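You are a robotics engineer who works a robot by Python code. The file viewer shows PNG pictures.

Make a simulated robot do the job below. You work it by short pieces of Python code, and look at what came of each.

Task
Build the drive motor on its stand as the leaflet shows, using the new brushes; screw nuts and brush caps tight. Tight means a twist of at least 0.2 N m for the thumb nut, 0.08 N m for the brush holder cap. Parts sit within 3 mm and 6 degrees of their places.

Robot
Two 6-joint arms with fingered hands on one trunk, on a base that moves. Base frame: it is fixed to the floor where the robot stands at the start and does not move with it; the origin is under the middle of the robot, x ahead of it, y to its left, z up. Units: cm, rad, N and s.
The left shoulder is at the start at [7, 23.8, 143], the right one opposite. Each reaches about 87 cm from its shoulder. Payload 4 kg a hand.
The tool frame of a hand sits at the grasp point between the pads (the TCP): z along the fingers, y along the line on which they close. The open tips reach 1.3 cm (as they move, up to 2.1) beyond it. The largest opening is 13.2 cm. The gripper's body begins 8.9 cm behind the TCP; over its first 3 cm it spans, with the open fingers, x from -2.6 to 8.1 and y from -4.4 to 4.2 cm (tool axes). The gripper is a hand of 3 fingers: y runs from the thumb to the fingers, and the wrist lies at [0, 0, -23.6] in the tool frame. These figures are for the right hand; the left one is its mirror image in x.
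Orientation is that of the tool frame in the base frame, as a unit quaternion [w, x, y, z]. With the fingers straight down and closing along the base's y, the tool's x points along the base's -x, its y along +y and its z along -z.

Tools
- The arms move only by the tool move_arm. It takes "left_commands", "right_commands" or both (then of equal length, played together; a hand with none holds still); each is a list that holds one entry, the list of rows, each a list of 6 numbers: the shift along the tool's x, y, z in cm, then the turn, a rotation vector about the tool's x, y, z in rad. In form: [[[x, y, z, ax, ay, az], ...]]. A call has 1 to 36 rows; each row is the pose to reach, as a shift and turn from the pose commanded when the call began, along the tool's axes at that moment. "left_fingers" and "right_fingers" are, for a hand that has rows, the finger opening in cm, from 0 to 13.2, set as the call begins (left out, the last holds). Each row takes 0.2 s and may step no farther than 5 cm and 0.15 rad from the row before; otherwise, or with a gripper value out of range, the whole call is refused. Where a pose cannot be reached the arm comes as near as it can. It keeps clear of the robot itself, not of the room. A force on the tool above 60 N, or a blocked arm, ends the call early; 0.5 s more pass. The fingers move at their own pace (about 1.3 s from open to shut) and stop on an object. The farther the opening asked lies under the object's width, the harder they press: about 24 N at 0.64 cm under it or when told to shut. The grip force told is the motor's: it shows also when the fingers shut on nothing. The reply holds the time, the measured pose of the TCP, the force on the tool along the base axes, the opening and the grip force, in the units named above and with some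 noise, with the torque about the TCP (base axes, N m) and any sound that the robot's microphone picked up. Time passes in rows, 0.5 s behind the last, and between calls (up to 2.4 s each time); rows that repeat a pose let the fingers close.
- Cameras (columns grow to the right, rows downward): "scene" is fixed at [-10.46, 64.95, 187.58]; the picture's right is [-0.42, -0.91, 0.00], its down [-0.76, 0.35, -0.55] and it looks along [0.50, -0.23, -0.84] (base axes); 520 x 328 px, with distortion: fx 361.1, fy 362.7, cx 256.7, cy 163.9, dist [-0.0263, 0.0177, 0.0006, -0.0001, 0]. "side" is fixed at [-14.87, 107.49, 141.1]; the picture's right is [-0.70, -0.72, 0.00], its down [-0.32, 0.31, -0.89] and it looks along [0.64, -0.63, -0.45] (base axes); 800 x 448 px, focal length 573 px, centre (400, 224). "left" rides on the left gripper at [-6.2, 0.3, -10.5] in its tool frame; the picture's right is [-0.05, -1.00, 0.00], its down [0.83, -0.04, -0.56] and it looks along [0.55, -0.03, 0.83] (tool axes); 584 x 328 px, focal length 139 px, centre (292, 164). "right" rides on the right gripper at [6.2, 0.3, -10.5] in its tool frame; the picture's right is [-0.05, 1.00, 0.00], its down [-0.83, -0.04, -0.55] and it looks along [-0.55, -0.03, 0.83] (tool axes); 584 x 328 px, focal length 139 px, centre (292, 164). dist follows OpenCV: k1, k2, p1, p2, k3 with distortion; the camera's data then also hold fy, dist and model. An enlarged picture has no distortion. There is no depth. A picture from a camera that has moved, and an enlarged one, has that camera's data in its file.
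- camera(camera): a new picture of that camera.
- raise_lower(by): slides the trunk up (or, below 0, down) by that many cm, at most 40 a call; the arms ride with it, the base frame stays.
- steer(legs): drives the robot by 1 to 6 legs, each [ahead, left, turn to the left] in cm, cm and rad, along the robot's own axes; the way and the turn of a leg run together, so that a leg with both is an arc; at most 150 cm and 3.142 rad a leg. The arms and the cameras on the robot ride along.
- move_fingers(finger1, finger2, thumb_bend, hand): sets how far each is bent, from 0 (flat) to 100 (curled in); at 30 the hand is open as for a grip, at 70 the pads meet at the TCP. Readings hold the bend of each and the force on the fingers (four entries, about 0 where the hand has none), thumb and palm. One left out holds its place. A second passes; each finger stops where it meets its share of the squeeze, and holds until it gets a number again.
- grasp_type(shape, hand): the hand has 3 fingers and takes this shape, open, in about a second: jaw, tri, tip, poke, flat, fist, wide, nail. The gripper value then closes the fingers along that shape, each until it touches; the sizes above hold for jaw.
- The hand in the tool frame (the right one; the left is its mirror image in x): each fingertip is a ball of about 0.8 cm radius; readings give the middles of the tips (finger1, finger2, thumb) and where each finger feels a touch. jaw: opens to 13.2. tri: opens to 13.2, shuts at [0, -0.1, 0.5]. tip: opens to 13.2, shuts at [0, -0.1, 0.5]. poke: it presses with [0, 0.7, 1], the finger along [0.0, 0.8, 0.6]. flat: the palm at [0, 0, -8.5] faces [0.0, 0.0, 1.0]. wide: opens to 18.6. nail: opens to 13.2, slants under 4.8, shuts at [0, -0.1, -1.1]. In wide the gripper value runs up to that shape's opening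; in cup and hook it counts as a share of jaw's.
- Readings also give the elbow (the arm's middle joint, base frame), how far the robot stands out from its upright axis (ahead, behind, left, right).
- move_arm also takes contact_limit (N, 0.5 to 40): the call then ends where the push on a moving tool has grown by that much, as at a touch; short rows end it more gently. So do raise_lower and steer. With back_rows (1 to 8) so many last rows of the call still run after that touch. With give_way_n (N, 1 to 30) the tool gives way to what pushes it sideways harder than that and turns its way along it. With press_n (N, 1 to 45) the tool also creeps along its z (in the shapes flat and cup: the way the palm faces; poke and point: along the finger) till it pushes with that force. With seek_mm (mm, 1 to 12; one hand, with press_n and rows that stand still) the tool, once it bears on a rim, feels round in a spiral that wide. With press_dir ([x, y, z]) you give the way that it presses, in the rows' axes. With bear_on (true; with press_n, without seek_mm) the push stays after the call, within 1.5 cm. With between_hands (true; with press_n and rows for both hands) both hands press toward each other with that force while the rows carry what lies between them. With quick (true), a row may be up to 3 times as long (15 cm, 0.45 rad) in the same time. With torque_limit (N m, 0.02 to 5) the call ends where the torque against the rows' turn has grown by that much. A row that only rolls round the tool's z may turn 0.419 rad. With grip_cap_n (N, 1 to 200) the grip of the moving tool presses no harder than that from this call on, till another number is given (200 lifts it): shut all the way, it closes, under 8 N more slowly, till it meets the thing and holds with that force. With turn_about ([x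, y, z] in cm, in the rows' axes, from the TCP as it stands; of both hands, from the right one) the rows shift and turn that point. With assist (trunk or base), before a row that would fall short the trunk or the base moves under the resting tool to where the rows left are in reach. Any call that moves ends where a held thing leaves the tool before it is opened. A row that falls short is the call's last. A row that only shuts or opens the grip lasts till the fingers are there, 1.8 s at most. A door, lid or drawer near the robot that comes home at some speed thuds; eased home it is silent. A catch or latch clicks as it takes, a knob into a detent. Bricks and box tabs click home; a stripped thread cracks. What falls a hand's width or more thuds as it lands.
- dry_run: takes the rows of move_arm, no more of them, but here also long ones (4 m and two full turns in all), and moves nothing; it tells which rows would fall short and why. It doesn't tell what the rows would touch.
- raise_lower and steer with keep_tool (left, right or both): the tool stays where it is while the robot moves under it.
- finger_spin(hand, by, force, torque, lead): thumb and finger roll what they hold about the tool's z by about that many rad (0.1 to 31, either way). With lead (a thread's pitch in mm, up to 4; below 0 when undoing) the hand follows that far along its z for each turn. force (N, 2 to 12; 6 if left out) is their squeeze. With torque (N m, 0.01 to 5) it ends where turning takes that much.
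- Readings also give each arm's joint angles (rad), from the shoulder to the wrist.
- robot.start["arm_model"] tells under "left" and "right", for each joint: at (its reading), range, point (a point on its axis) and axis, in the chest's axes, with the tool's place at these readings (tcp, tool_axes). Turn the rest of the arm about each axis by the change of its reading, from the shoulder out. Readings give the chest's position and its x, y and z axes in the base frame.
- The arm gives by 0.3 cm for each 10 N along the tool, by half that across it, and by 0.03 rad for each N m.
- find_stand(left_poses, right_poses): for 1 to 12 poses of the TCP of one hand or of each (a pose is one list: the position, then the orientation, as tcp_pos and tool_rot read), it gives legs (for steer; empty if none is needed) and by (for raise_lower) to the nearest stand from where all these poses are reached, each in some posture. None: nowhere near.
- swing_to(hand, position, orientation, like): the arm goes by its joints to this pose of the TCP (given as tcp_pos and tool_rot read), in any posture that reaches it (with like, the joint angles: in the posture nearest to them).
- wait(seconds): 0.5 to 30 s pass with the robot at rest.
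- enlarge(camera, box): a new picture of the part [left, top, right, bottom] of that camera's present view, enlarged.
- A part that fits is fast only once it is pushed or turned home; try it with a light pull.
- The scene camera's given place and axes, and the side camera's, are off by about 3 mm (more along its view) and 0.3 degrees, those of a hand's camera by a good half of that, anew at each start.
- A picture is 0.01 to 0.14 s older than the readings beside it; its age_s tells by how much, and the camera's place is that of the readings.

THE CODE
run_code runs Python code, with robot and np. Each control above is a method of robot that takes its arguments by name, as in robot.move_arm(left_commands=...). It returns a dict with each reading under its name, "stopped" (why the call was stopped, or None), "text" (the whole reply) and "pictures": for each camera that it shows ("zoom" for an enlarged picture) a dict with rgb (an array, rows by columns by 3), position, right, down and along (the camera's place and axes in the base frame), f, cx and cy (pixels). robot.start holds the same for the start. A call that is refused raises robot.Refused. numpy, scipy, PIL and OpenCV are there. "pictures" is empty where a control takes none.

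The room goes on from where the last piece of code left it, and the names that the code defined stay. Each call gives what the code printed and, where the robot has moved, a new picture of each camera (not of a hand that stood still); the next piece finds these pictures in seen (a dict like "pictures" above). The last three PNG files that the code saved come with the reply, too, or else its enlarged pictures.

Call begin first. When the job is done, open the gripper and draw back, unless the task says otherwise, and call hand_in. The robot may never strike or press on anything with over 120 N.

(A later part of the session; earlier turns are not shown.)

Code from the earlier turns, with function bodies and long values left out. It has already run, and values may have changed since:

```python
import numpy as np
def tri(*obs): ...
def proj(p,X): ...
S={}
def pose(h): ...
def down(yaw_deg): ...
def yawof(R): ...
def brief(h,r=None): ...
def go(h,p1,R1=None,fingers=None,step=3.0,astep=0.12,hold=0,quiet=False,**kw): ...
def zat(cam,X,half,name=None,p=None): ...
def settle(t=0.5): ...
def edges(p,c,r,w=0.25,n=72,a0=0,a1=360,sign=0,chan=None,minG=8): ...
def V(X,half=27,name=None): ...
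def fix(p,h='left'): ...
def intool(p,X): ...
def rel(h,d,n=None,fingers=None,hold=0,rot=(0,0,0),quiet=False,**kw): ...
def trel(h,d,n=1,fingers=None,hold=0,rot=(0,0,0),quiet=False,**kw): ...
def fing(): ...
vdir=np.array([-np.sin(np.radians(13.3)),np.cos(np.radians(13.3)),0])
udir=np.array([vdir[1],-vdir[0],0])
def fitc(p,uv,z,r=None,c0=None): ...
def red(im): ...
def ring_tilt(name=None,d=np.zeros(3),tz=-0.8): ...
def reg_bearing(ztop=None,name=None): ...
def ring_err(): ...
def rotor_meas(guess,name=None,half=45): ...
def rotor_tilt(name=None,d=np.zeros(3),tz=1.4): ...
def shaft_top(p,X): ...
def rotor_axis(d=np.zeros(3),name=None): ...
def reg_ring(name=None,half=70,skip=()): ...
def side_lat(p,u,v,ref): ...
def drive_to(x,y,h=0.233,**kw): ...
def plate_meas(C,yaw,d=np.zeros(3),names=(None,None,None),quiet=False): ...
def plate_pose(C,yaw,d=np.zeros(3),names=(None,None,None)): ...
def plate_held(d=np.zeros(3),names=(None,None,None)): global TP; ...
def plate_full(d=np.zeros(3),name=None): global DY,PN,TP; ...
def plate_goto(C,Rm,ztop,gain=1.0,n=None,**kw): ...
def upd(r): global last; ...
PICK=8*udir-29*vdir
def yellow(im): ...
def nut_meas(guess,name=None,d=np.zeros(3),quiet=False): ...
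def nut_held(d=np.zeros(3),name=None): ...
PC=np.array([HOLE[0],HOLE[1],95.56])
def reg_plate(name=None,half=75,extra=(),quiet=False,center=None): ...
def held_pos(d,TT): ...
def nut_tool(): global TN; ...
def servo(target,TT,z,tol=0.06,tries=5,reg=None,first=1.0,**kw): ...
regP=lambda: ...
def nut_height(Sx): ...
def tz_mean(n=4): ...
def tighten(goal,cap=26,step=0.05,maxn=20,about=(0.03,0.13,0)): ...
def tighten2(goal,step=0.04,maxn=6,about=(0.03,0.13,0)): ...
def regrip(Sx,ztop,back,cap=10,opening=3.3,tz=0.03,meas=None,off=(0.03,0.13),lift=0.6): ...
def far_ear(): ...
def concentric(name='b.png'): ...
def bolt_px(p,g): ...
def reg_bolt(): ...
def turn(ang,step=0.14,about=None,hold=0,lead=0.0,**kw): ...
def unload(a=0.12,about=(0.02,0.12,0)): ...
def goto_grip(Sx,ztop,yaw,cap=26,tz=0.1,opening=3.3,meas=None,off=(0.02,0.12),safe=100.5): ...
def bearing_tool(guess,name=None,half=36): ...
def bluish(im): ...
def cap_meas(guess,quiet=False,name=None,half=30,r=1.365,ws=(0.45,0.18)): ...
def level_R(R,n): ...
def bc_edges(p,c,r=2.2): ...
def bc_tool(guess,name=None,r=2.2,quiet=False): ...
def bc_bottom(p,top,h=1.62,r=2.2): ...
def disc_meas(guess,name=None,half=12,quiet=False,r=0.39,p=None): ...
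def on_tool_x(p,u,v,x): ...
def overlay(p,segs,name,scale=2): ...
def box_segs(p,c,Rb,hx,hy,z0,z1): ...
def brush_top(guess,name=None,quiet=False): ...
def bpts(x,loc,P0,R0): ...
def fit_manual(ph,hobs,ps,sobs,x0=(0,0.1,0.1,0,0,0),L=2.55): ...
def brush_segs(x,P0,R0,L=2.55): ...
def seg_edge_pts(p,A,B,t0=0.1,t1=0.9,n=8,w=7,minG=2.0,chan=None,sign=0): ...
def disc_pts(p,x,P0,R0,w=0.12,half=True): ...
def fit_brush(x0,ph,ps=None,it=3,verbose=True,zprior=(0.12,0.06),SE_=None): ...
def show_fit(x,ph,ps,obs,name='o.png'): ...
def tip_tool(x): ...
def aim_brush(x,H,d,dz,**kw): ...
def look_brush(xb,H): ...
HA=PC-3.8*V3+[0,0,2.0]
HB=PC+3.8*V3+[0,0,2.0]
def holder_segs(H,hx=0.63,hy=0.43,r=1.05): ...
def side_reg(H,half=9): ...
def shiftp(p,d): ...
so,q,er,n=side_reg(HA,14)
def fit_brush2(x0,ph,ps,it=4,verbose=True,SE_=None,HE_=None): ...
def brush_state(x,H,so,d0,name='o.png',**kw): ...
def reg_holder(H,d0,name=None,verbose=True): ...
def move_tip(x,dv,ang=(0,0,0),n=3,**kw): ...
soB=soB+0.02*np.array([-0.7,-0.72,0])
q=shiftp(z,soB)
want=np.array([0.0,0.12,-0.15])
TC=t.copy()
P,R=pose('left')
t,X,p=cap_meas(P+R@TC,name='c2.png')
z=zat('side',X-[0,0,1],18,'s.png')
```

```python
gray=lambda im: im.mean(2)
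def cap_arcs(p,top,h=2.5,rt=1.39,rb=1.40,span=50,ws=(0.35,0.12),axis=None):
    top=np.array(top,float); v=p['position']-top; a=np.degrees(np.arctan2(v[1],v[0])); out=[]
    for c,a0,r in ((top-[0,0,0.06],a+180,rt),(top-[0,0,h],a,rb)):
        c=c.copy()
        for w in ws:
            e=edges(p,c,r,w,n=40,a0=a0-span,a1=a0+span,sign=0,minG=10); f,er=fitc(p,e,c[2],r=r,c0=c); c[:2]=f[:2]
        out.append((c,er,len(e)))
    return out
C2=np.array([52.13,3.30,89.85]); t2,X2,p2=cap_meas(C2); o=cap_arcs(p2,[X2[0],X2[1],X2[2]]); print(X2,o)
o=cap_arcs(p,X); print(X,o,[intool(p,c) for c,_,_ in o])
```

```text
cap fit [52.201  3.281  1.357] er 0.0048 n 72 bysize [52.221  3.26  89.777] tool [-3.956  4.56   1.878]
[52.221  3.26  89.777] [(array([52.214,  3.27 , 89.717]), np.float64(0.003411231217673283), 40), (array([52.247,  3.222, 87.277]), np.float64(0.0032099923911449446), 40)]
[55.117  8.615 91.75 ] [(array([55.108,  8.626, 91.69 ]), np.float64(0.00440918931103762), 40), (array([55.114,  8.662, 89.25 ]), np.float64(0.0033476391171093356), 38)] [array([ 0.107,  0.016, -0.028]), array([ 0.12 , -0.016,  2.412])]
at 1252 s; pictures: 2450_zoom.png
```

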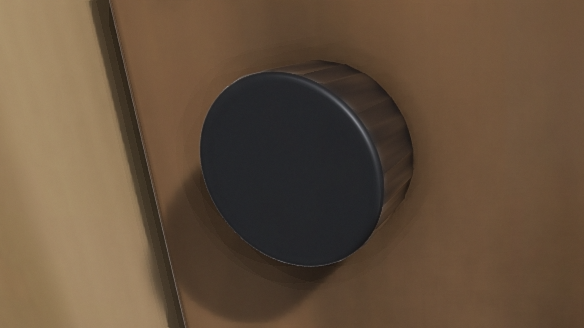

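```python
go('left',[55.5,8.6,102.6],down(-166.7),step=1.8,quiet=True)
SCR=6*udir-11*vdir; drive_to(SCR[0],SCR[1]); settle(); brief('left')
go('left',[52.0,32.0,102.6],down(-166.7),step=1.8,quiet=True)
turn(-4.0,step=0.14)
P,R=pose('left'); yw=yawof(R); go('left',[HA[0]-0.08,HA[1]+0.03,102.4],down(yw),step=1.2); settle(); fing(); print(S['left_joint angles'])
P,R=pose('left'); p=V(P+R@[0.1,0,1.0],34,'a.png'); d=reg_plate('rp.png'); z=zat('side',HA+[0,0,2.6],20,'s.png')
```

```text
base [8.43, -9.17, 0.229] None
left t 1255.9 p [ 49.6   25.86 102.51] yaw -167.0 z [ 0.    -0.002 -1.   ] F [0.1, -0.7, -0.8] T [0.02, -0.04, -0.01] w 1.88 g 12.0 stop None
left t 1263.4 p [ 52.03  31.91 102.59] yaw 62.5 z [-0.003 -0.002 -1.   ] F [0.0, -0.4, -0.3] T [0.0, 0.05, 0.02] w 1.85 g 11.9 stop None
   turned -4.00 dz -0.04 j7 2.424
left t 1264.9 p [ 50.52  38.72 102.28] yaw 62.4 z [ 0.005  0.003 -1.   ] F [1.0, 0.3, 0.3] T [0.0, -0.01, 0.03] w 1.85 g 11.9 stop None
   tips [[-1.23, 1.6, 0.53], [1.19, 1.59, 0.53], [0.0, -1.73, 0.39]] ff [5.6, 6.6, 0.1, 0.1, 10.6, 0.0] w 1.85 g 12.5
[0.344, 0.351, 0.0, 1.461, 0.339, -1.799, 2.391]
  regPlate shift [0.077 0.081 0.001] r 5.6 er 0.0052 74
at 1265 s; pictures: scene, right, left, side, a.png, rp.png, s.png
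```

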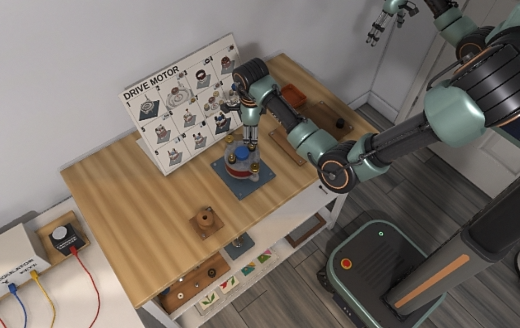

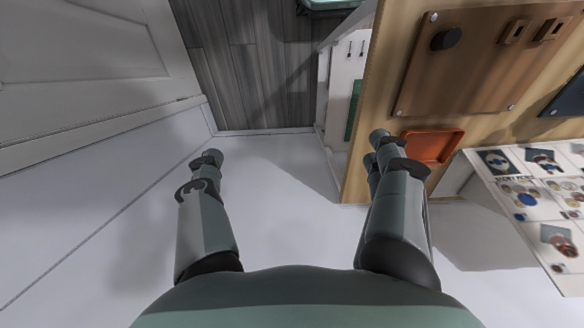

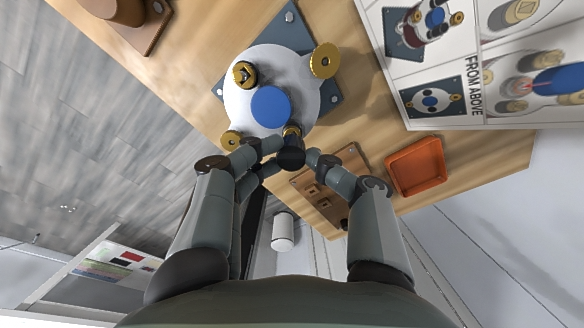

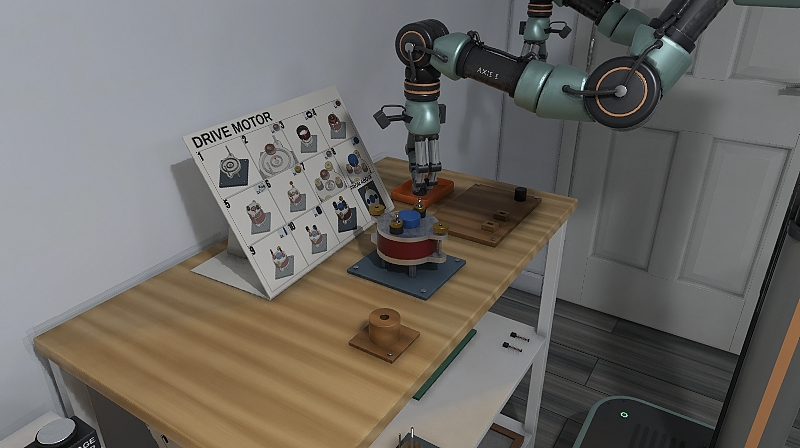

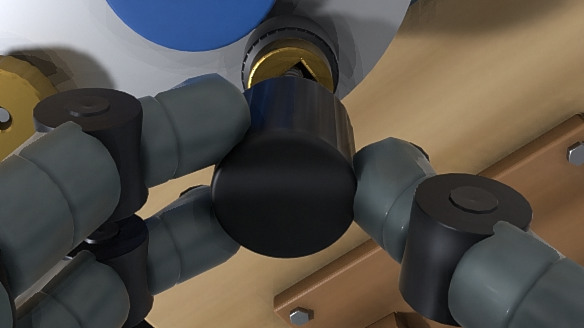

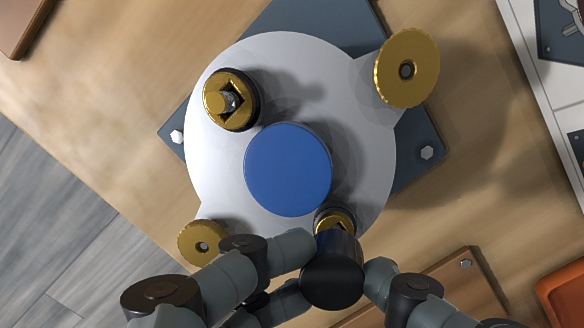

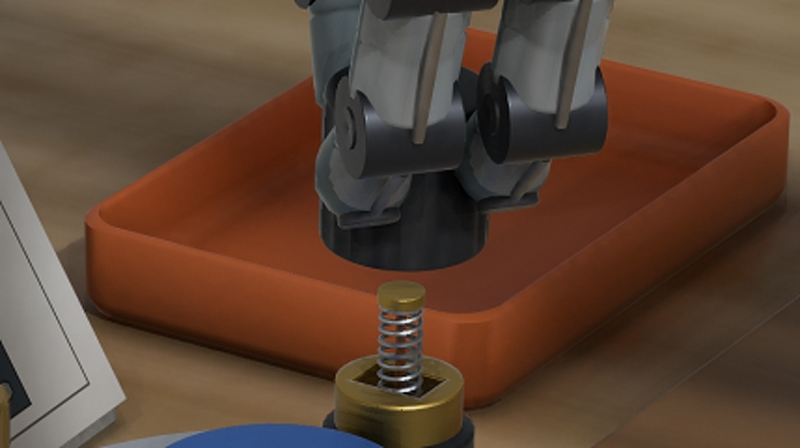

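```python
def side_cap_bottom(c,so,r=1.40,name=None):
    q=shiftp(zat('side',c,16),so); c=np.array(c,float); v=q['position']-c; a=np.degrees(np.arctan2(v[1],v[0]))
    for w in (0.35,0.12):
        e=edges(q,c,r,w,n=50,a0=a-80,a1=a+80,sign=0,minG=8); f,er=fitc(q,e,c[2],r=r,c0=c); c[:2]=f[:2]
    if name:
        an=np.linspace(0,2*np.pi,33); cc=[c+r*np.array([np.cos(t),np.sin(t),0]) for t in an]; overlay(q,list(zip(cc[:-1],cc[1:])),name,1)
    return c,q,er
def cap_state(H,so,TC,name=None):
    d=reg_plate(quiet=True); P,R=pose('left'); p=shiftp(V(P+R@[0.1,0,1.0],30),d)
    top=p['tcp']+p['R']@TC; o=cap_arcs(p,top,h=2.4,span=45); tt=intool(p,o[0][0]); tb=intool(p,o[1][0])
    cb,q,er=side_cap_bottom(o[1][0],so,name=name)
    X,res=tri((p,*proj(p,o[1][0])[0]),(q,*proj(q,cb)[0]))
    print('  top tool',tt,round(o[0][1],3),'bottom tool',tb,round(o[1][1],3),'| hand est',o[1][0]-H,'side est',cb-H,round(er,3),'tri',X-H,res,'tri tool',intool(p,X))
    return tt,tb,X-H,intool(p,X),d
TC=np.array([0.11,0.02,-0.09])
tt,tb,e,tbt,d=cap_state(HA,so,TC,'s.png')
```

```text
top tool [ 0.14   0.021 -0.03 ] 0.004 bottom tool [ 0.113 -0.023  2.31 ] 0.015 | hand est [-0.067 -0.038  2.553] side est [-0.087 -0.063  2.553] 0.02 tri [-0.077 -0.056  2.541] [0.014, 0.014] tri tool [ 0.135 -0.022  2.322]
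at 1265 s; pictures: s.png
```

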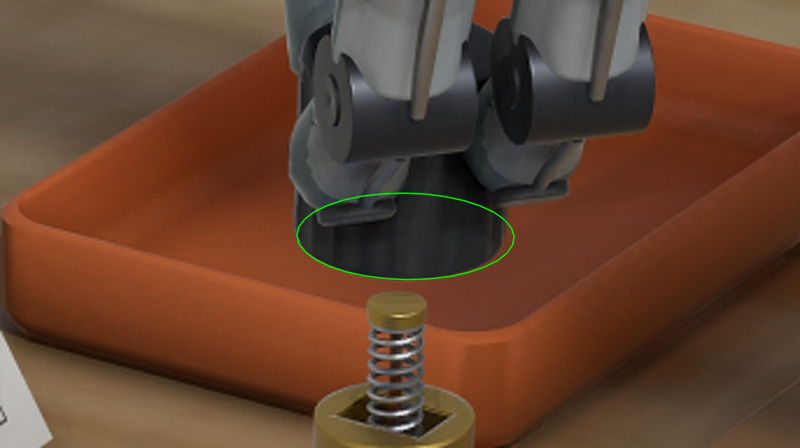

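```python
def side_cap_bottom(c,so,r=1.35,name=None):
    q=shiftp(zat('side',c,16),so); c=np.array(c,float); v=q['position']-c; a=np.degrees(np.arctan2(v[1],v[0]))
    for w in (0.3,0.12):
        e=edges(q,c,r,w,n=50,a0=a-85,a1=a+85,sign=0,minG=8); f,er=fitc(q,e,c[2],r=r,c0=c); c[:2]=f[:2]
    if name:
        an=np.linspace(0,2*np.pi,33); cc=[c+r*np.array([np.cos(t),np.sin(t),0]) for t in an]; overlay(q,list(zip(cc[:-1],cc[1:])),name,1)
    return c,q,er
TCB=np.array([0.11,-0.02,2.33])
e=servo(HA,TCB,HA[2]+0.35,tol=0.05,tries=6,reg=lambda:reg_plate(quiet=True),contact_limit=3)
tt,tb,e,tbt,d=cap_state(HA,so,TC,'s.png'); brief('left')
P,R=pose('left'); p=V(P+R@[0.1,0,1.0],30,'a.png')
```

```text
servo err [ 0.069  0.033 -2.19 ]
  servo err [ 0.098 -0.004  0.084]
  servo err [-0.057  0.034  0.106]
  servo err [-0.02   0.001 -0.067]
  top tool [ 0.14   0.019 -0.03 ] 0.004 bottom tool [-0.168 -0.11   2.313] 0.042 | hand est [0.226 0.203 0.442] side est [0.018 0.024 0.442] 0.028 tri [0.139 0.05  0.349] [0.12, 0.12] tri tool [ 0.009 -0.103  2.405]
left t 1270.0 p [ 50.68  38.65 100.22] yaw 62.4 z [ 0.01   0.003 -1.   ] F [-1.0, -0.1, 0.0] T [0.0, -0.01, -0.03] w 1.85 g 12.3 stop None
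at 1270 s; pictures: scene, left, side, s.png, a.png
```

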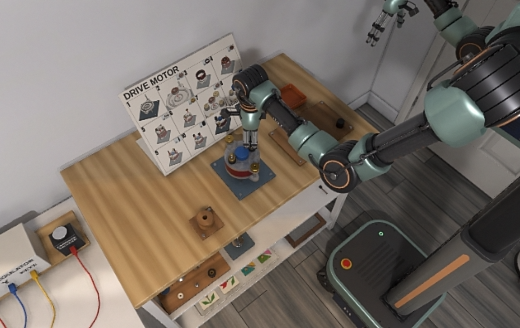

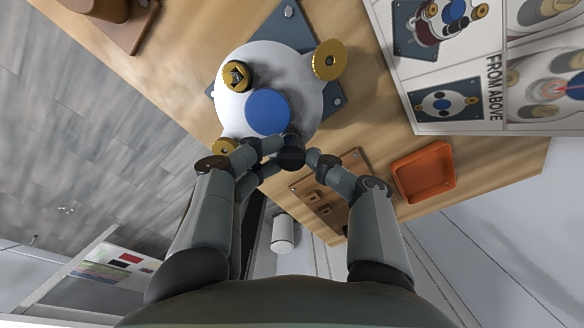

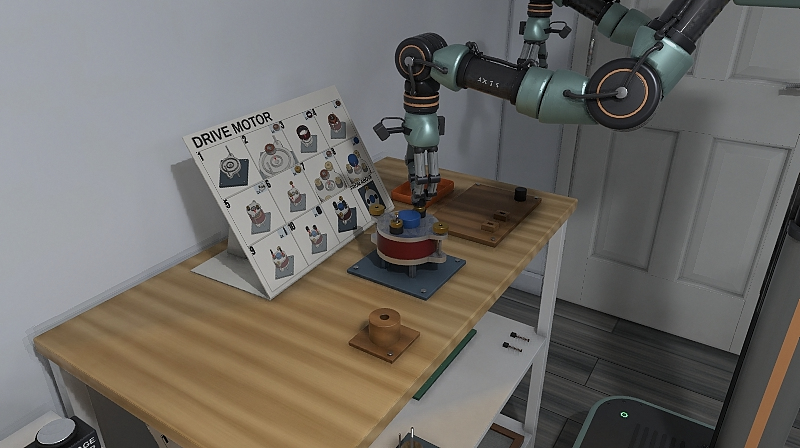

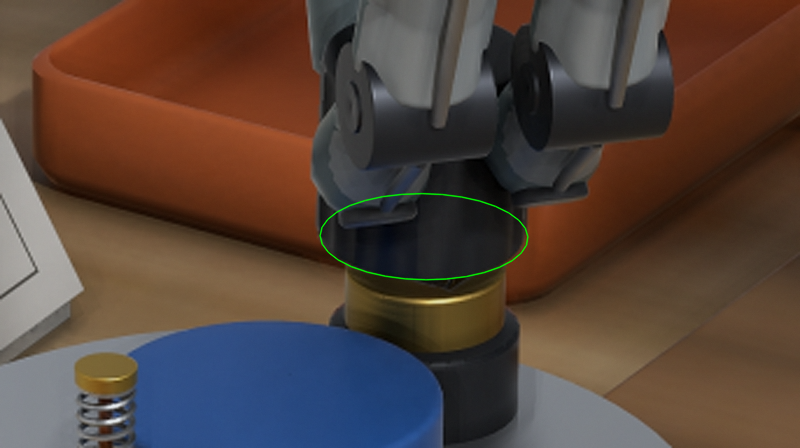

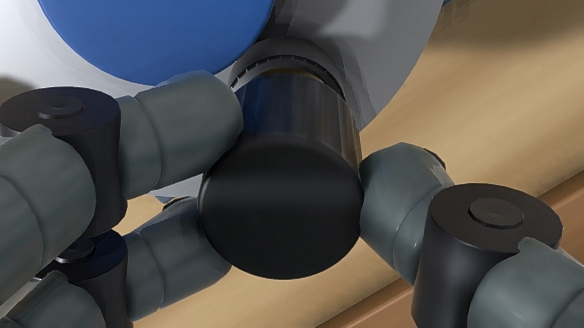

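```python
def cap_z(H,name='s.png',so_=None):
    z=zat('side',H+[0,0,0.6],14,name); P,R=pose('left'); print('   cap bottom over brass top (by TCP): %.2f'%((P+R@TCB)[2]+0.03-H[2])); return z
rel('left',[0,0,-1.3],n=12,contact_limit=3); settle(); fing(); print(S['left_mean force']); cap_z(HA)
```

```text
left t 1272.1 p [50.66 38.68 99.61] yaw 62.4 z [ 0.008  0.002 -1.   ] F [-0.3, -2.1, -2.5] T [0.0, 0.0, 0.0] w 1.85 g 11.7 stop stopped in row 8 (left hand): the force on the tool changed by as much as was asked; the commanded pose now lies on the row's line, as far along as the tool got
   tips [[-1.12, 1.51, 0.49], [1.19, 1.59, 0.53], [-0.04, -1.86, 0.4]] ff [5.1, 6.7, 0.1, 0.0, 11.9, 0.1] w 1.85 g 12.1
[0.6, -1.98, -2.0]
   cap bottom over brass top (by TCP): -0.26
at 1273 s; pictures: scene, left, side, s.png
```

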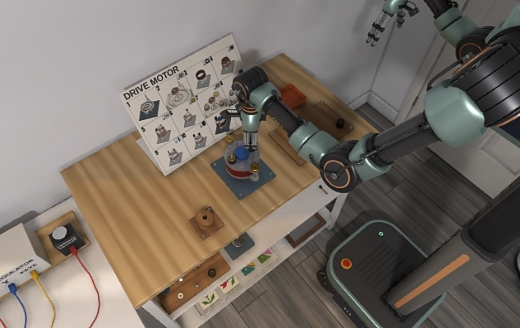

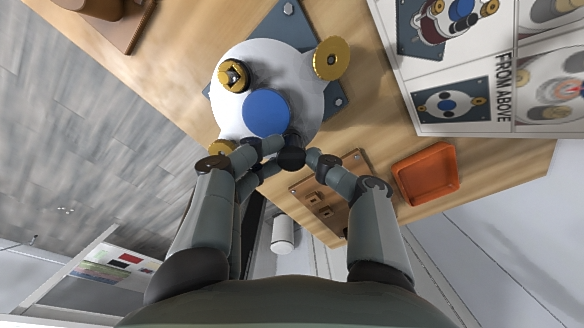

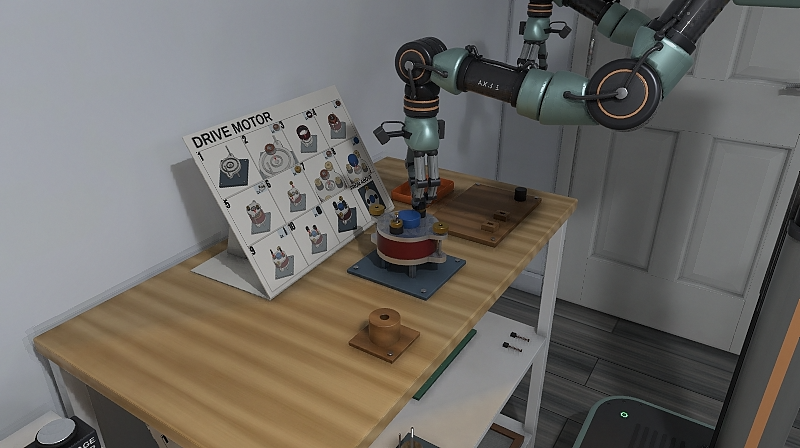

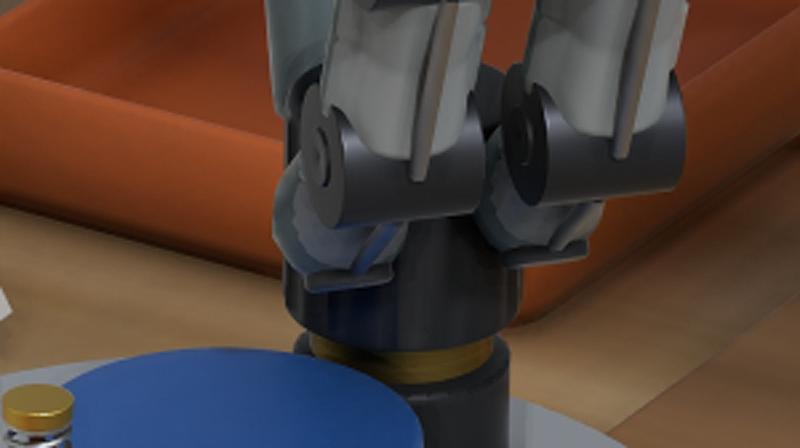

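```python
AB=(0.09,0.0,0)
r=turn(2.6,step=0.12,about=AB,press_n=2,torque_limit=0.08); settle(); fing(); print(S['left_mean force'],tz_mean(2)); cap_z(HA)
```

```text
left t 1277.4 p [50.47 38.4  99.51] yaw -86.8 z [ 0.006  0.006 -1.   ] F [-2.3, 0.1, 1.1] T [0.01, -0.04, 0.03] w 1.83 g 12.1 stop None
   turned 2.60 dz -0.09 j7 -0.232
   tips [[-1.12, 1.51, 0.49], [1.19, 1.59, 0.53], [-0.04, -1.86, 0.4]] ff [5.0, 7.3, 0.1, 0.0, 12.5, 0.0] w 1.83 g 12.1
[-2.63, 0.23, 1.25] 0.03
   cap bottom over brass top (by TCP): -0.35
at 1279 s; pictures: scene, left, side, s.png
```

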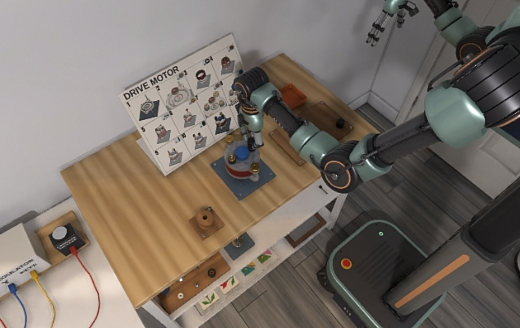

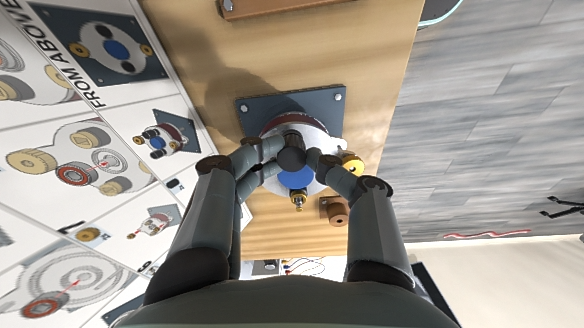

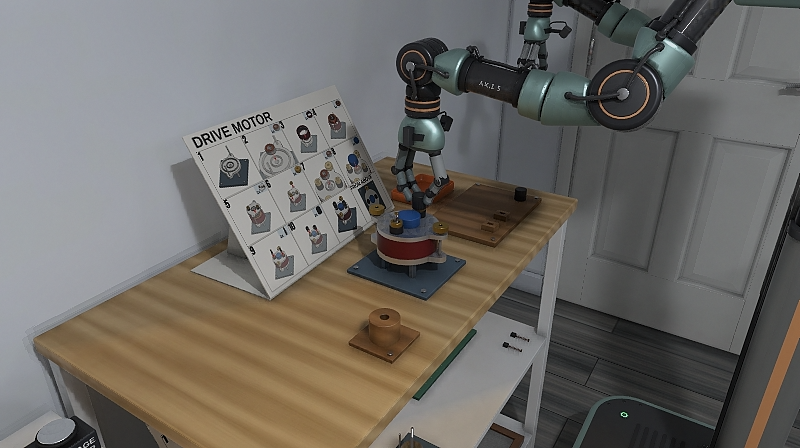

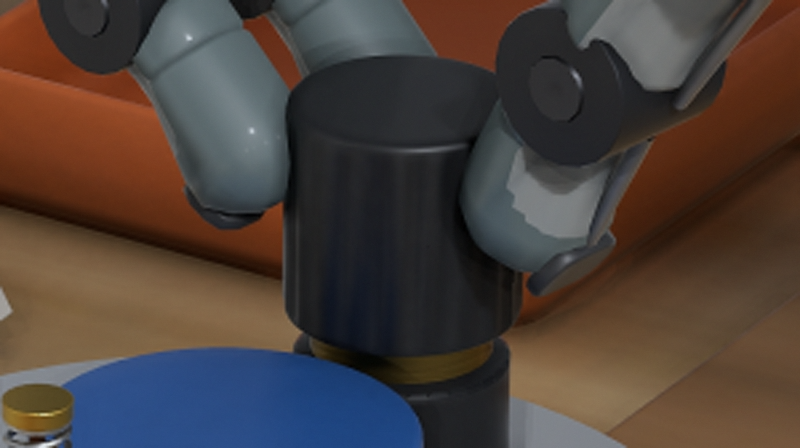

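```python
r=turn(2.5,step=0.12,about=AB,press_n=2,torque_limit=0.08); settle(); fing(); print(S['left_mean force'],tz_mean(2)); cap_z(HA)
```

```text
left t 1283.5 p [50.5  38.74 99.44] yaw 129.9 z [ 0.005 -0.004 -1.   ] F [0.0, 0.1, 3.6] T [0.04, 0.03, 0.02] w 1.83 g 12.3 stop None
   turned 2.51 dz -0.07 j7 -2.737
   tips [[-1.12, 1.51, 0.49], [1.19, 1.59, 0.53], [-0.04, -1.86, 0.4]] ff [5.6, 8.0, 0.0, 0.0, 11.7, 0.0] w 1.83 g 12.2
[-0.13, 0.56, 2.71] 0.025
   cap bottom over brass top (by TCP): -0.42
at 1285 s; pictures: scene, left, side, s.png
```

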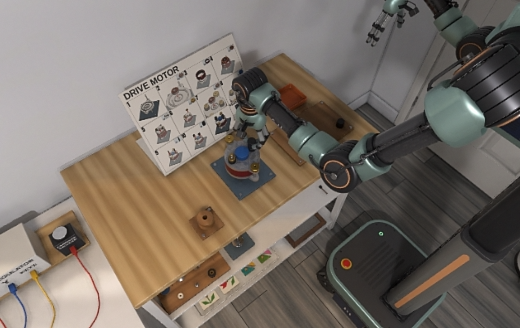

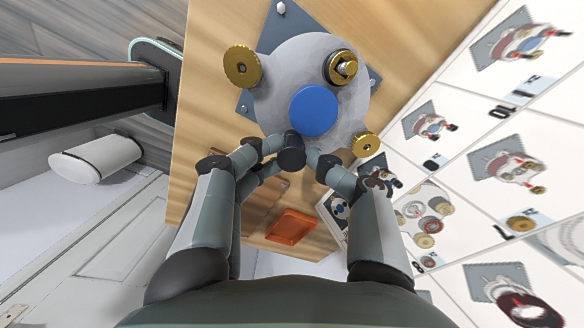

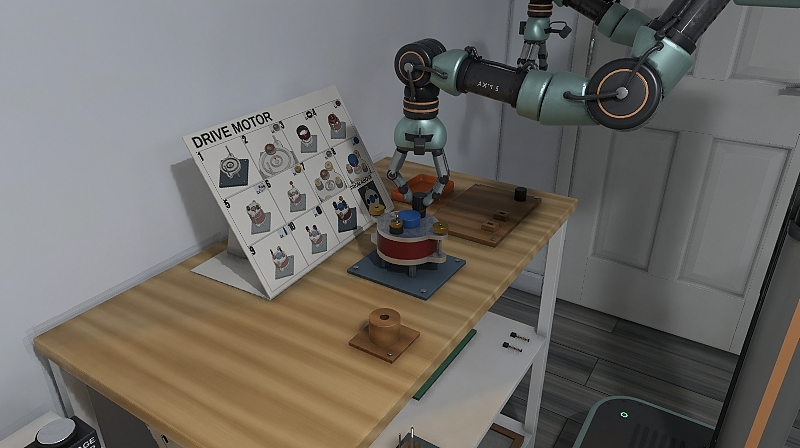

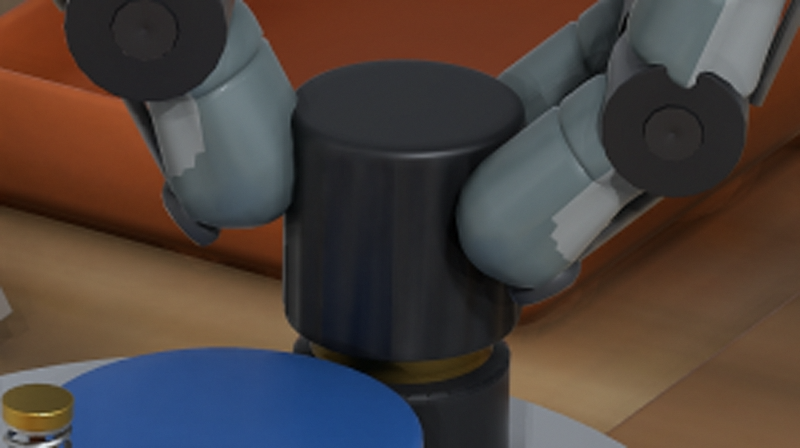

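```python
def axis_meas(guess,quiet=True):
    d=reg_plate(quiet=True); p=shiftp(fix(robot.camera(camera='left')['pictures']['left']),d); X=np.array(guess,float)
    return intool(p,X),X,p
regrip(HA,99.54,5.15,cap=12,opening=3.5,tz=-0.1,meas=axis_meas,off=(0.05,0.05),lift=0.5); settle(); print(S['left_mean force'],S['left_joint angles'][6])
AB=(0.05,0.05,0)
r=turn(5.1,step=0.145,about=AB,press_n=2,torque_limit=0.07); settle(); fing(); print(S['left_mean force'],tz_mean(2)); cap_z(HA)
```

```text
left t 1294.8 p [50.62 38.54 99.78] yaw 65.5 z [ 0.001 -0.002 -1.   ] F [-0.3, -0.5, -0.3] T [0.03, 0.03, 0.01] w 3.47 g 0.0 stop None
   turned -5.15 dz 0.02 j7 2.424
   centring [-0.091 -0.076  0.405]
   centring [0.06  0.033 0.019]
   tips [[-1.23, 1.52, 0.52], [1.16, 1.79, 0.51], [-0.03, -1.82, 0.45]] ff [4.7, 4.2, 0.0, 0.0, 11.5, 0.0] w 1.97 g 11.8
[2.42, -1.12, -0.21] 2.416
left t 1307.7 p [50.58 38.77 99.19] yaw 132.9 z [ 0.002 -0.001 -1.   ] F [-1.6, 1.3, 3.4] T [-0.05, -0.01, 0.01] w 1.95 g 12.4 stop None
   turned 5.11 dz -0.31 j7 -2.69
   tips [[-1.23, 1.52, 0.52], [1.16, 1.79, 0.51], [-0.03, -1.82, 0.45]] ff [6.1, 6.6, 0.1, 0.0, 10.7, 0.0] w 1.95 g 11.9
[-1.13, 0.79, 2.92] 0.0
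   cap bottom over brass top (by TCP): -0.67
at 1309 s; pictures: scene, side, s.png
```

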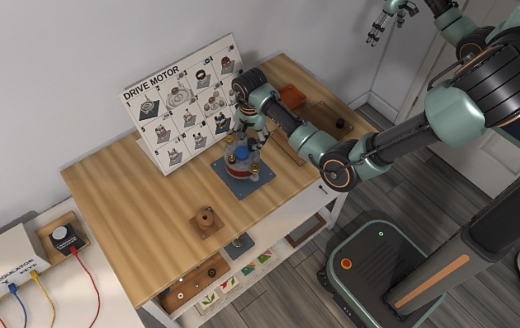

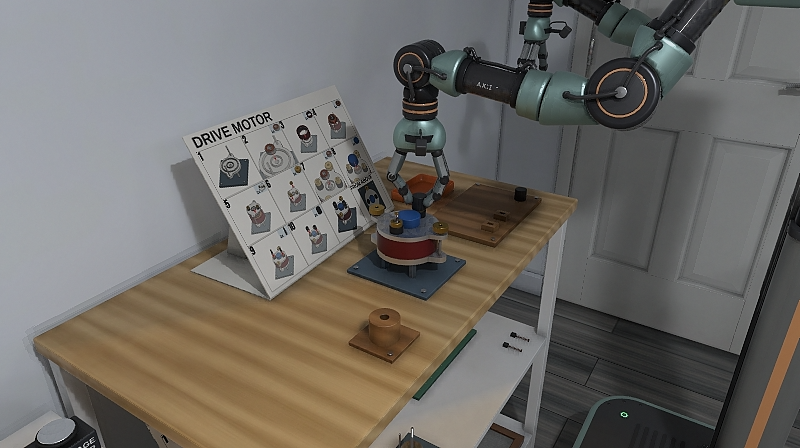

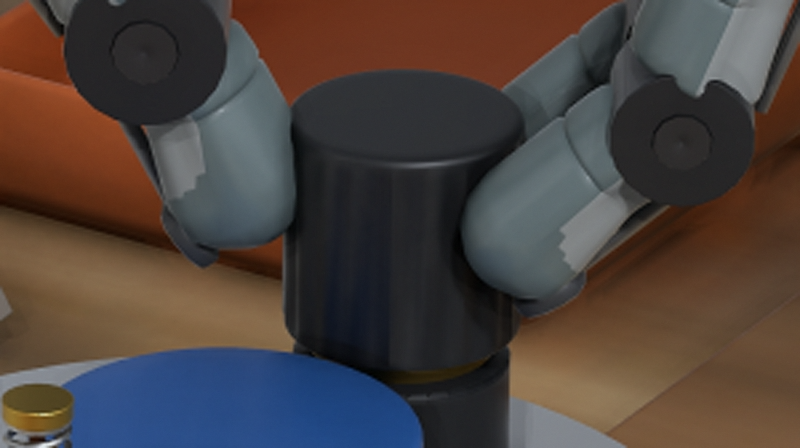

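```python
regrip(HA,99.41,5.1,cap=14,opening=3.5,tz=-0.05,meas=axis_meas,off=(0.05,0.05),lift=0.5); settle(); print(S['left_mean force'],S['left_joint angles'][6])
r=turn(5.1,step=0.145,about=AB,press_n=1.5,torque_limit=0.07); settle(); fing(); print(S['left_mean force'],tz_mean(2)); cap_z(HA)
```

```text
left t 1319.2 p [50.68 38.72 99.55] yaw 65.3 z [ 0.007 -0.    -1.   ] F [-1.0, 0.1, 0.3] T [0.0, 0.04, -0.02] w 3.49 g 0.0 stop None
   turned -5.10 dz 0.03 j7 2.417
   centring [ 0.076 -0.065  0.254]
   centring [-0.05   0.056  0.062]
   tips [[-1.25, 1.74, 0.51], [1.2, 1.7, 0.49], [0.01, -1.72, 0.41]] ff [6.7, 6.1, 0.0, 0.0, 13.9, 0.1] w 1.85 g 14.2
[1.74, -0.86, 0.07] 2.414
left t 1331.7 p [50.64 38.61 99.11] yaw 133.1 z [ 0.001  0.002 -1.   ] F [2.1, 2.6, 1.1] T [0.02, 0.01, 0.03] w 1.93 g 13.7 stop None
   turned 5.10 dz -0.17 j7 -2.686
   tips [[-1.25, 1.74, 0.51], [1.19, 1.65, 0.42], [0.07, -1.81, 0.46]] ff [7.4, 5.9, 0.0, 0.1, 14.3, 0.1] w 1.93 g 13.8
[2.21, 1.61, 0.78] 0.02
   cap bottom over brass top (by TCP): -0.76
at 1333 s; pictures: scene, side, s.png
```

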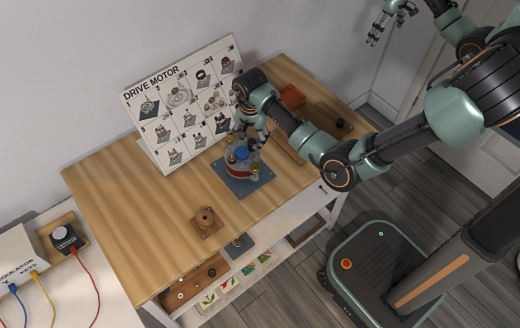

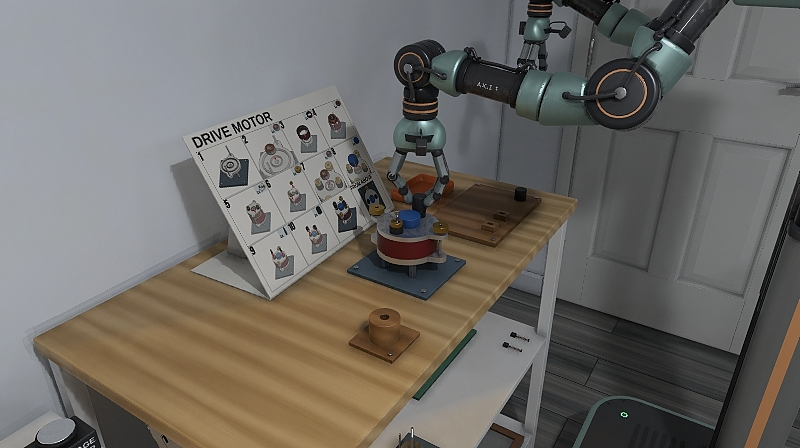

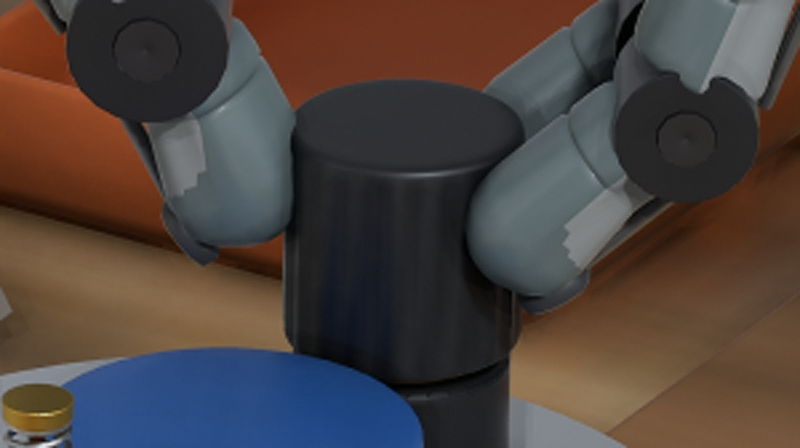

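```python
regrip(HA,99.29,5.1,cap=18,opening=3.5,tz=-0.1,meas=axis_meas,off=(0.05,0.07),lift=0.5); settle(); z0=tz_mean(); print(S['left_mean force'],S['left_joint angles'][6],'zero',z0)
for k in range(6):
    r=turn(0.8,step=0.08,about=AB,lead=0.15,torque_limit=0.07); t=tz_mean(2); print('Tz',t,S['left_mean force'])
    if r['stopped'] or t>0.06: break
fing(); cap_z(HA)
```

```text
left t 1343.4 p [50.64 38.56 99.57] yaw 65.3 z [ 0.002  0.001 -1.   ] F [0.0, -0.1, 0.2] T [-0.01, 0.01, 0.02] w 3.48 g 0.1 stop None
   turned -5.10 dz -0.07 j7 2.417
   centring [-0.119  0.038  0.408]
   centring [ 0.026 -0.037  0.006]
   tips [[-1.2, 1.46, 0.55], [1.26, 1.64, 0.49], [-0.02, -1.85, 0.42]] ff [6.1, 8.1, 0.0, 0.1, 14.8, 0.0] w 1.75 g 15.9
[1.69, -0.01, 0.07] 2.416 zero 0.01
left t 1351.6 p [50.67 38.58 99.2 ] yaw 46.7 z [ 0.001  0.003 -1.   ] F [1.1, -1.2, -0.1] T [0.04, 0.04, 0.05] w 1.78 g 18.3 stop stopped in row 5 (left hand): the torque grew by the amount asked; the commanded pose is now the measured one
   turned 0.33 dz -0.03 j7 2.089
Tz 0.095 [1.13, -0.96, -0.08]
   tips [[-1.2, 1.46, 0.55], [1.26, 1.64, 0.49], [-0.02, -1.85, 0.42]] ff [7.4, 10.2, 0.1, 0.0, 18.0, 0.1] w 1.78 g 18.1
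   cap bottom over brass top (by TCP): -0.66
at 1353 s; pictures: scene, left, side, s.png
```

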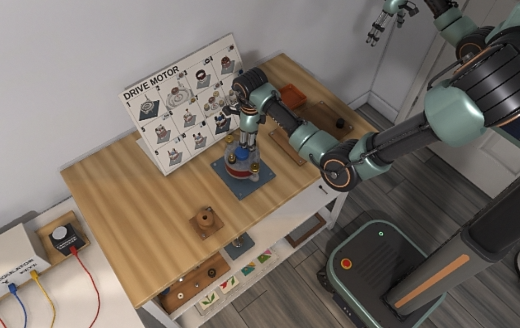

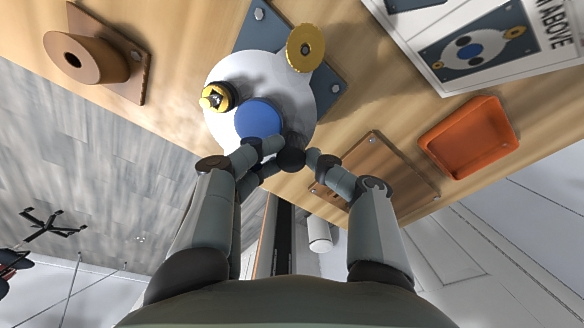

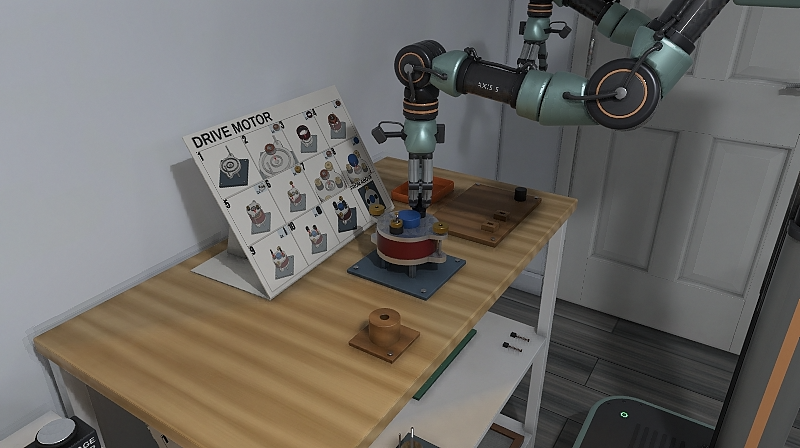

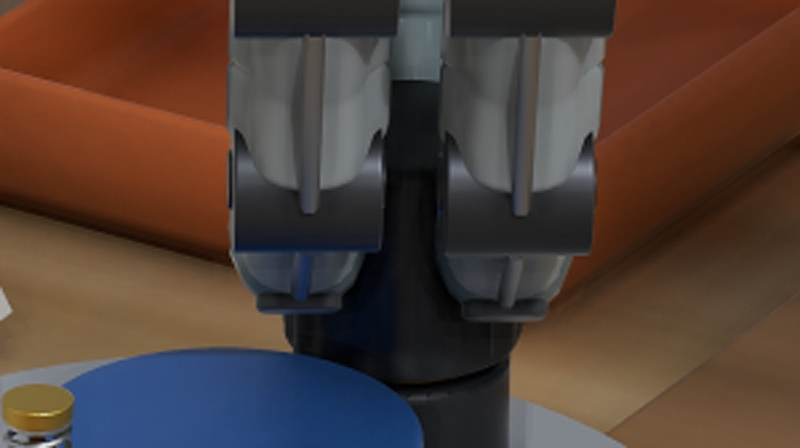

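```python
print('now',tz_mean(6))
t=tighten2(0.13,step=0.04,maxn=12,about=AB); print('mean',tz_mean(8))
```

```text
now 0.05666666666666667
0 j7 2.053 Tz 0.123 F [0.91, -1.23, -0.2] [7.1, 10.5, 0.0, 0.0, 17.8, 0.0] None
1 j7 2.018 Tz 0.113 F [0.99, -1.73, 0.06] [6.8, 10.5, 0.0, 0.0, 17.6, 0.0] None
2 j7 1.976 Tz 0.140 F [0.08, -0.84, -0.04] [6.9, 11.4, 0.0, 0.0, 17.9, 0.1] None
held torque 0.1225 [[-0.76, 1.1, 0.49], [0.8, 1.15, 0.52], [0.07, -1.21, 0.41]]
mean 0.1125
at 1367 s; pictures: scene, left, side
```

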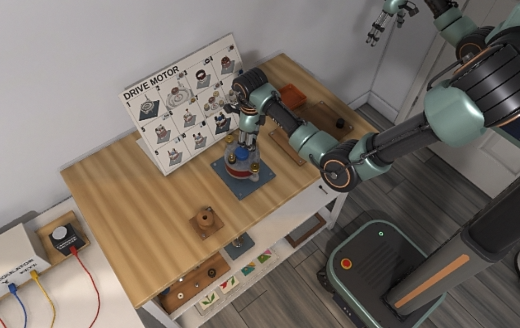

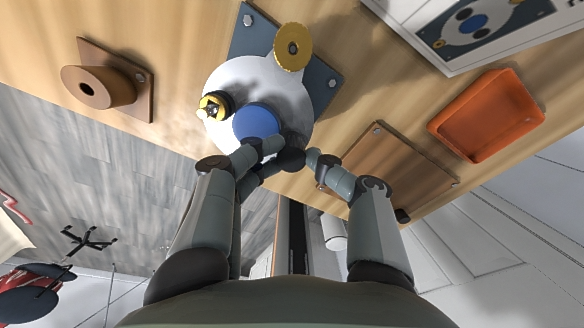

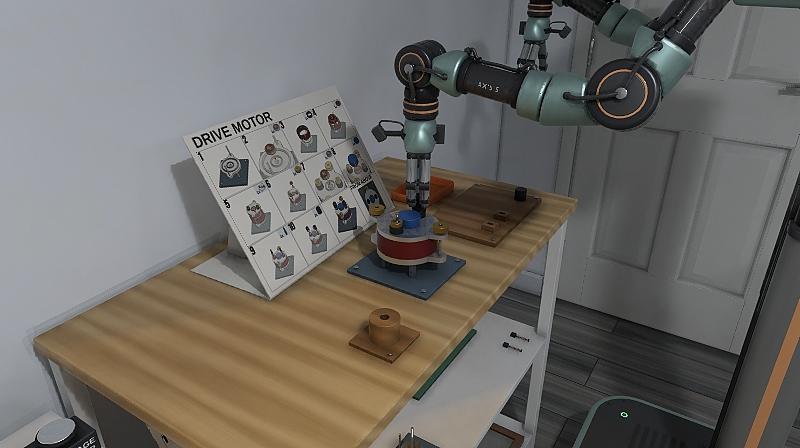

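```python
t=tighten2(0.14,step=0.04,maxn=5,about=AB); print('mean',tz_mean(6))
unload(0.06,about=AB)
trel('left',[0,0,0],1,fingers=3.6,hold=3); print('zero',tz_mean(4))
rel('left',[0,0,3.6],n=5); settle()
z=zat('side',PC+[0,0,2.3],24,'s.png'); cap_z(HA,'s2.png')
```

```text
0 j7 1.939 Tz 0.133 F [-1.7, -0.39, -0.37] [6.7, 12.1, 0.0, 0.0, 16.4, 0.1] None
1 j7 1.899 Tz 0.157 F [-0.11, -0.37, 0.18] [6.8, 11.5, 0.0, 0.1, 17.4, 0.0] None
held torque 0.14750000000000002 [[-0.76, 1.11, 0.5], [0.86, 1.26, 0.52], [0.11, -1.3, 0.32]]
mean 0.14833333333333334
unloaded -0.004999999999999999
left t 1379.0 p [50.72 38.6  99.1 ] yaw 38.6 z [ 0.002  0.001 -1.   ] F [0.1, 0.2, -0.5] T [0.01, 0.01, 0.01] w 3.47 g 0.0 stop None
zero 0.0025
left t 1383.0 p [ 50.63  38.49 102.77] yaw 38.6 z [ 0.002  0.001 -1.   ] F [-0.7, -0.3, 0.5] T [0.0, -0.01, 0.01] w 3.47 g 0.0 stop None
   cap bottom over brass top (by TCP): 2.92
at 1384 s; pictures: scene, left, side, s.png, s2.png
```

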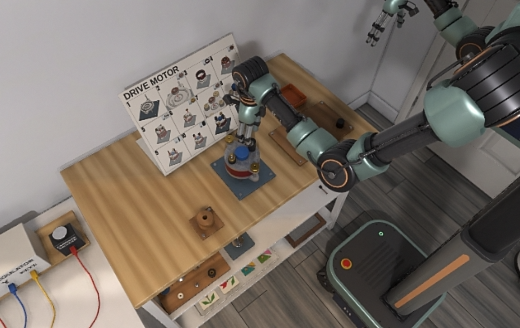

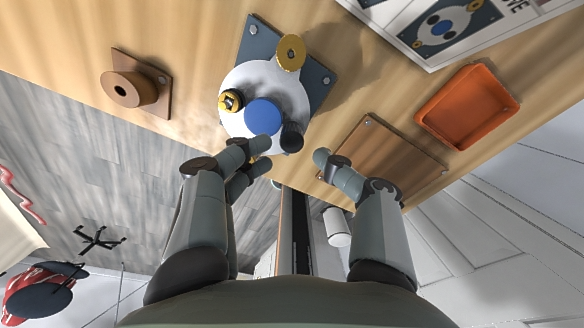

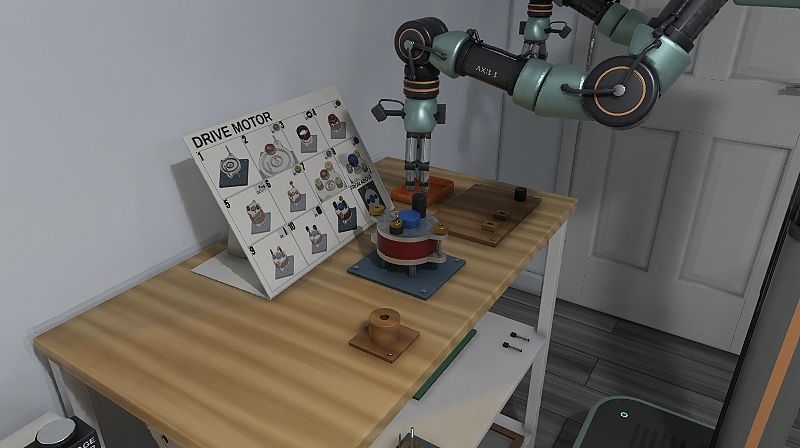

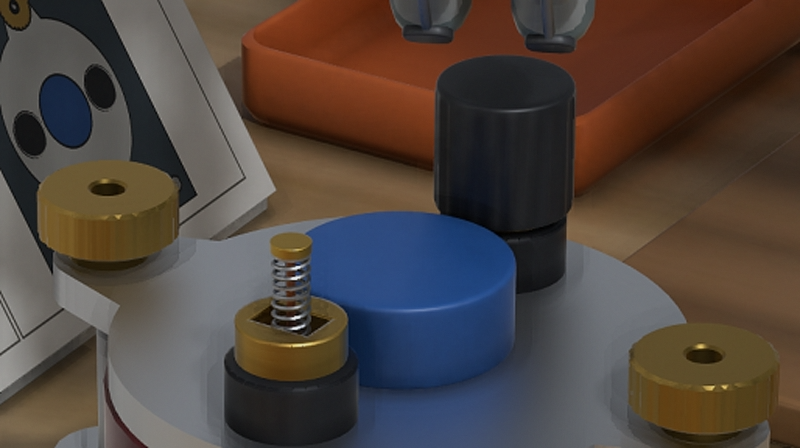

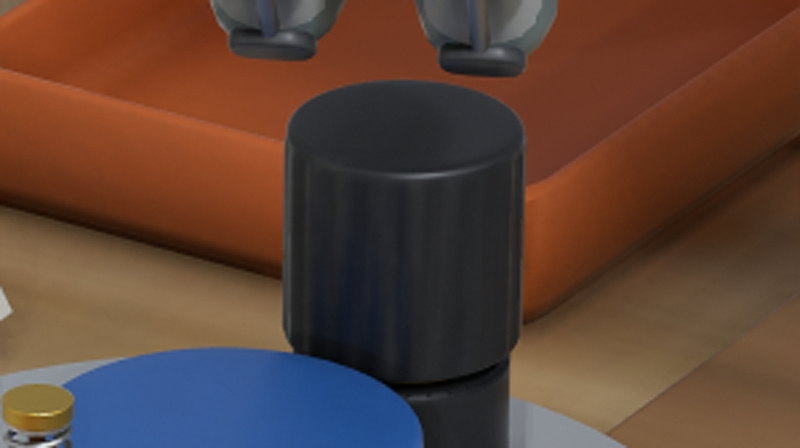

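```python
go('left',[52.0,30.0,102.6],None,step=2.0,quiet=True)
turn(np.radians(38.6+166.7),step=0.149)
PK2=6*udir-31*vdir; drive_to(PK2[0],PK2[1]); settle(); brief('left')
go('left',[52.2,3.3,97.0],down(-166.7),fingers=3.8,step=2.0,quiet=True)
go('left',[52.2,3.3,92.5],down(-166.7),step=2.0); settle(); print(S['left_joint angles'])
t,X,p=cap_meas([52.2,3.28,89.82],name='c1.png'); o=cap_arcs(p,X,h=2.4); print([intool(p,c) for c,_,_ in o])
```

```text
left t 1390.5 p [ 52.12  30.05 102.54] yaw -166.9 z [ 0.006  0.005 -1.   ] F [0.0, -0.5, 0.6] T [-0.05, 0.01, -0.01] w 3.47 g 0.0 stop None
   turned 3.59 dz -0.05 j7 -1.574
base [13.33, -29.01, 0.235] None
left t 1393.1 p [ 56.6   10.33 102.47] yaw -166.3 z [ 0.004  0.    -1.   ] F [0.3, 0.2, 0.6] T [0.02, -0.01, -0.02] w 3.47 g 0.1 stop None
left t 1395.9 p [51.99  3.19 92.43] yaw -166.4 z [-0.004  0.002 -1.   ] F [0.5, 0.4, -0.2] T [0.01, -0.04, 0.0] w 3.65 g 0.1 stop None
[0.106, -0.035, 0.0, 1.524, -0.037, -1.63, -1.569]
cap fit [52.12   3.41   1.359] er 0.0081 n 72 bysize [52.148  3.42  89.76 ] tool [ 0.127 -0.164  2.709]
[array([ 0.13 , -0.155,  2.769]), array([ 0.142, -0.156,  5.109])]
at 1396 s; pictures: scene, right, left, side, c1.png
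```

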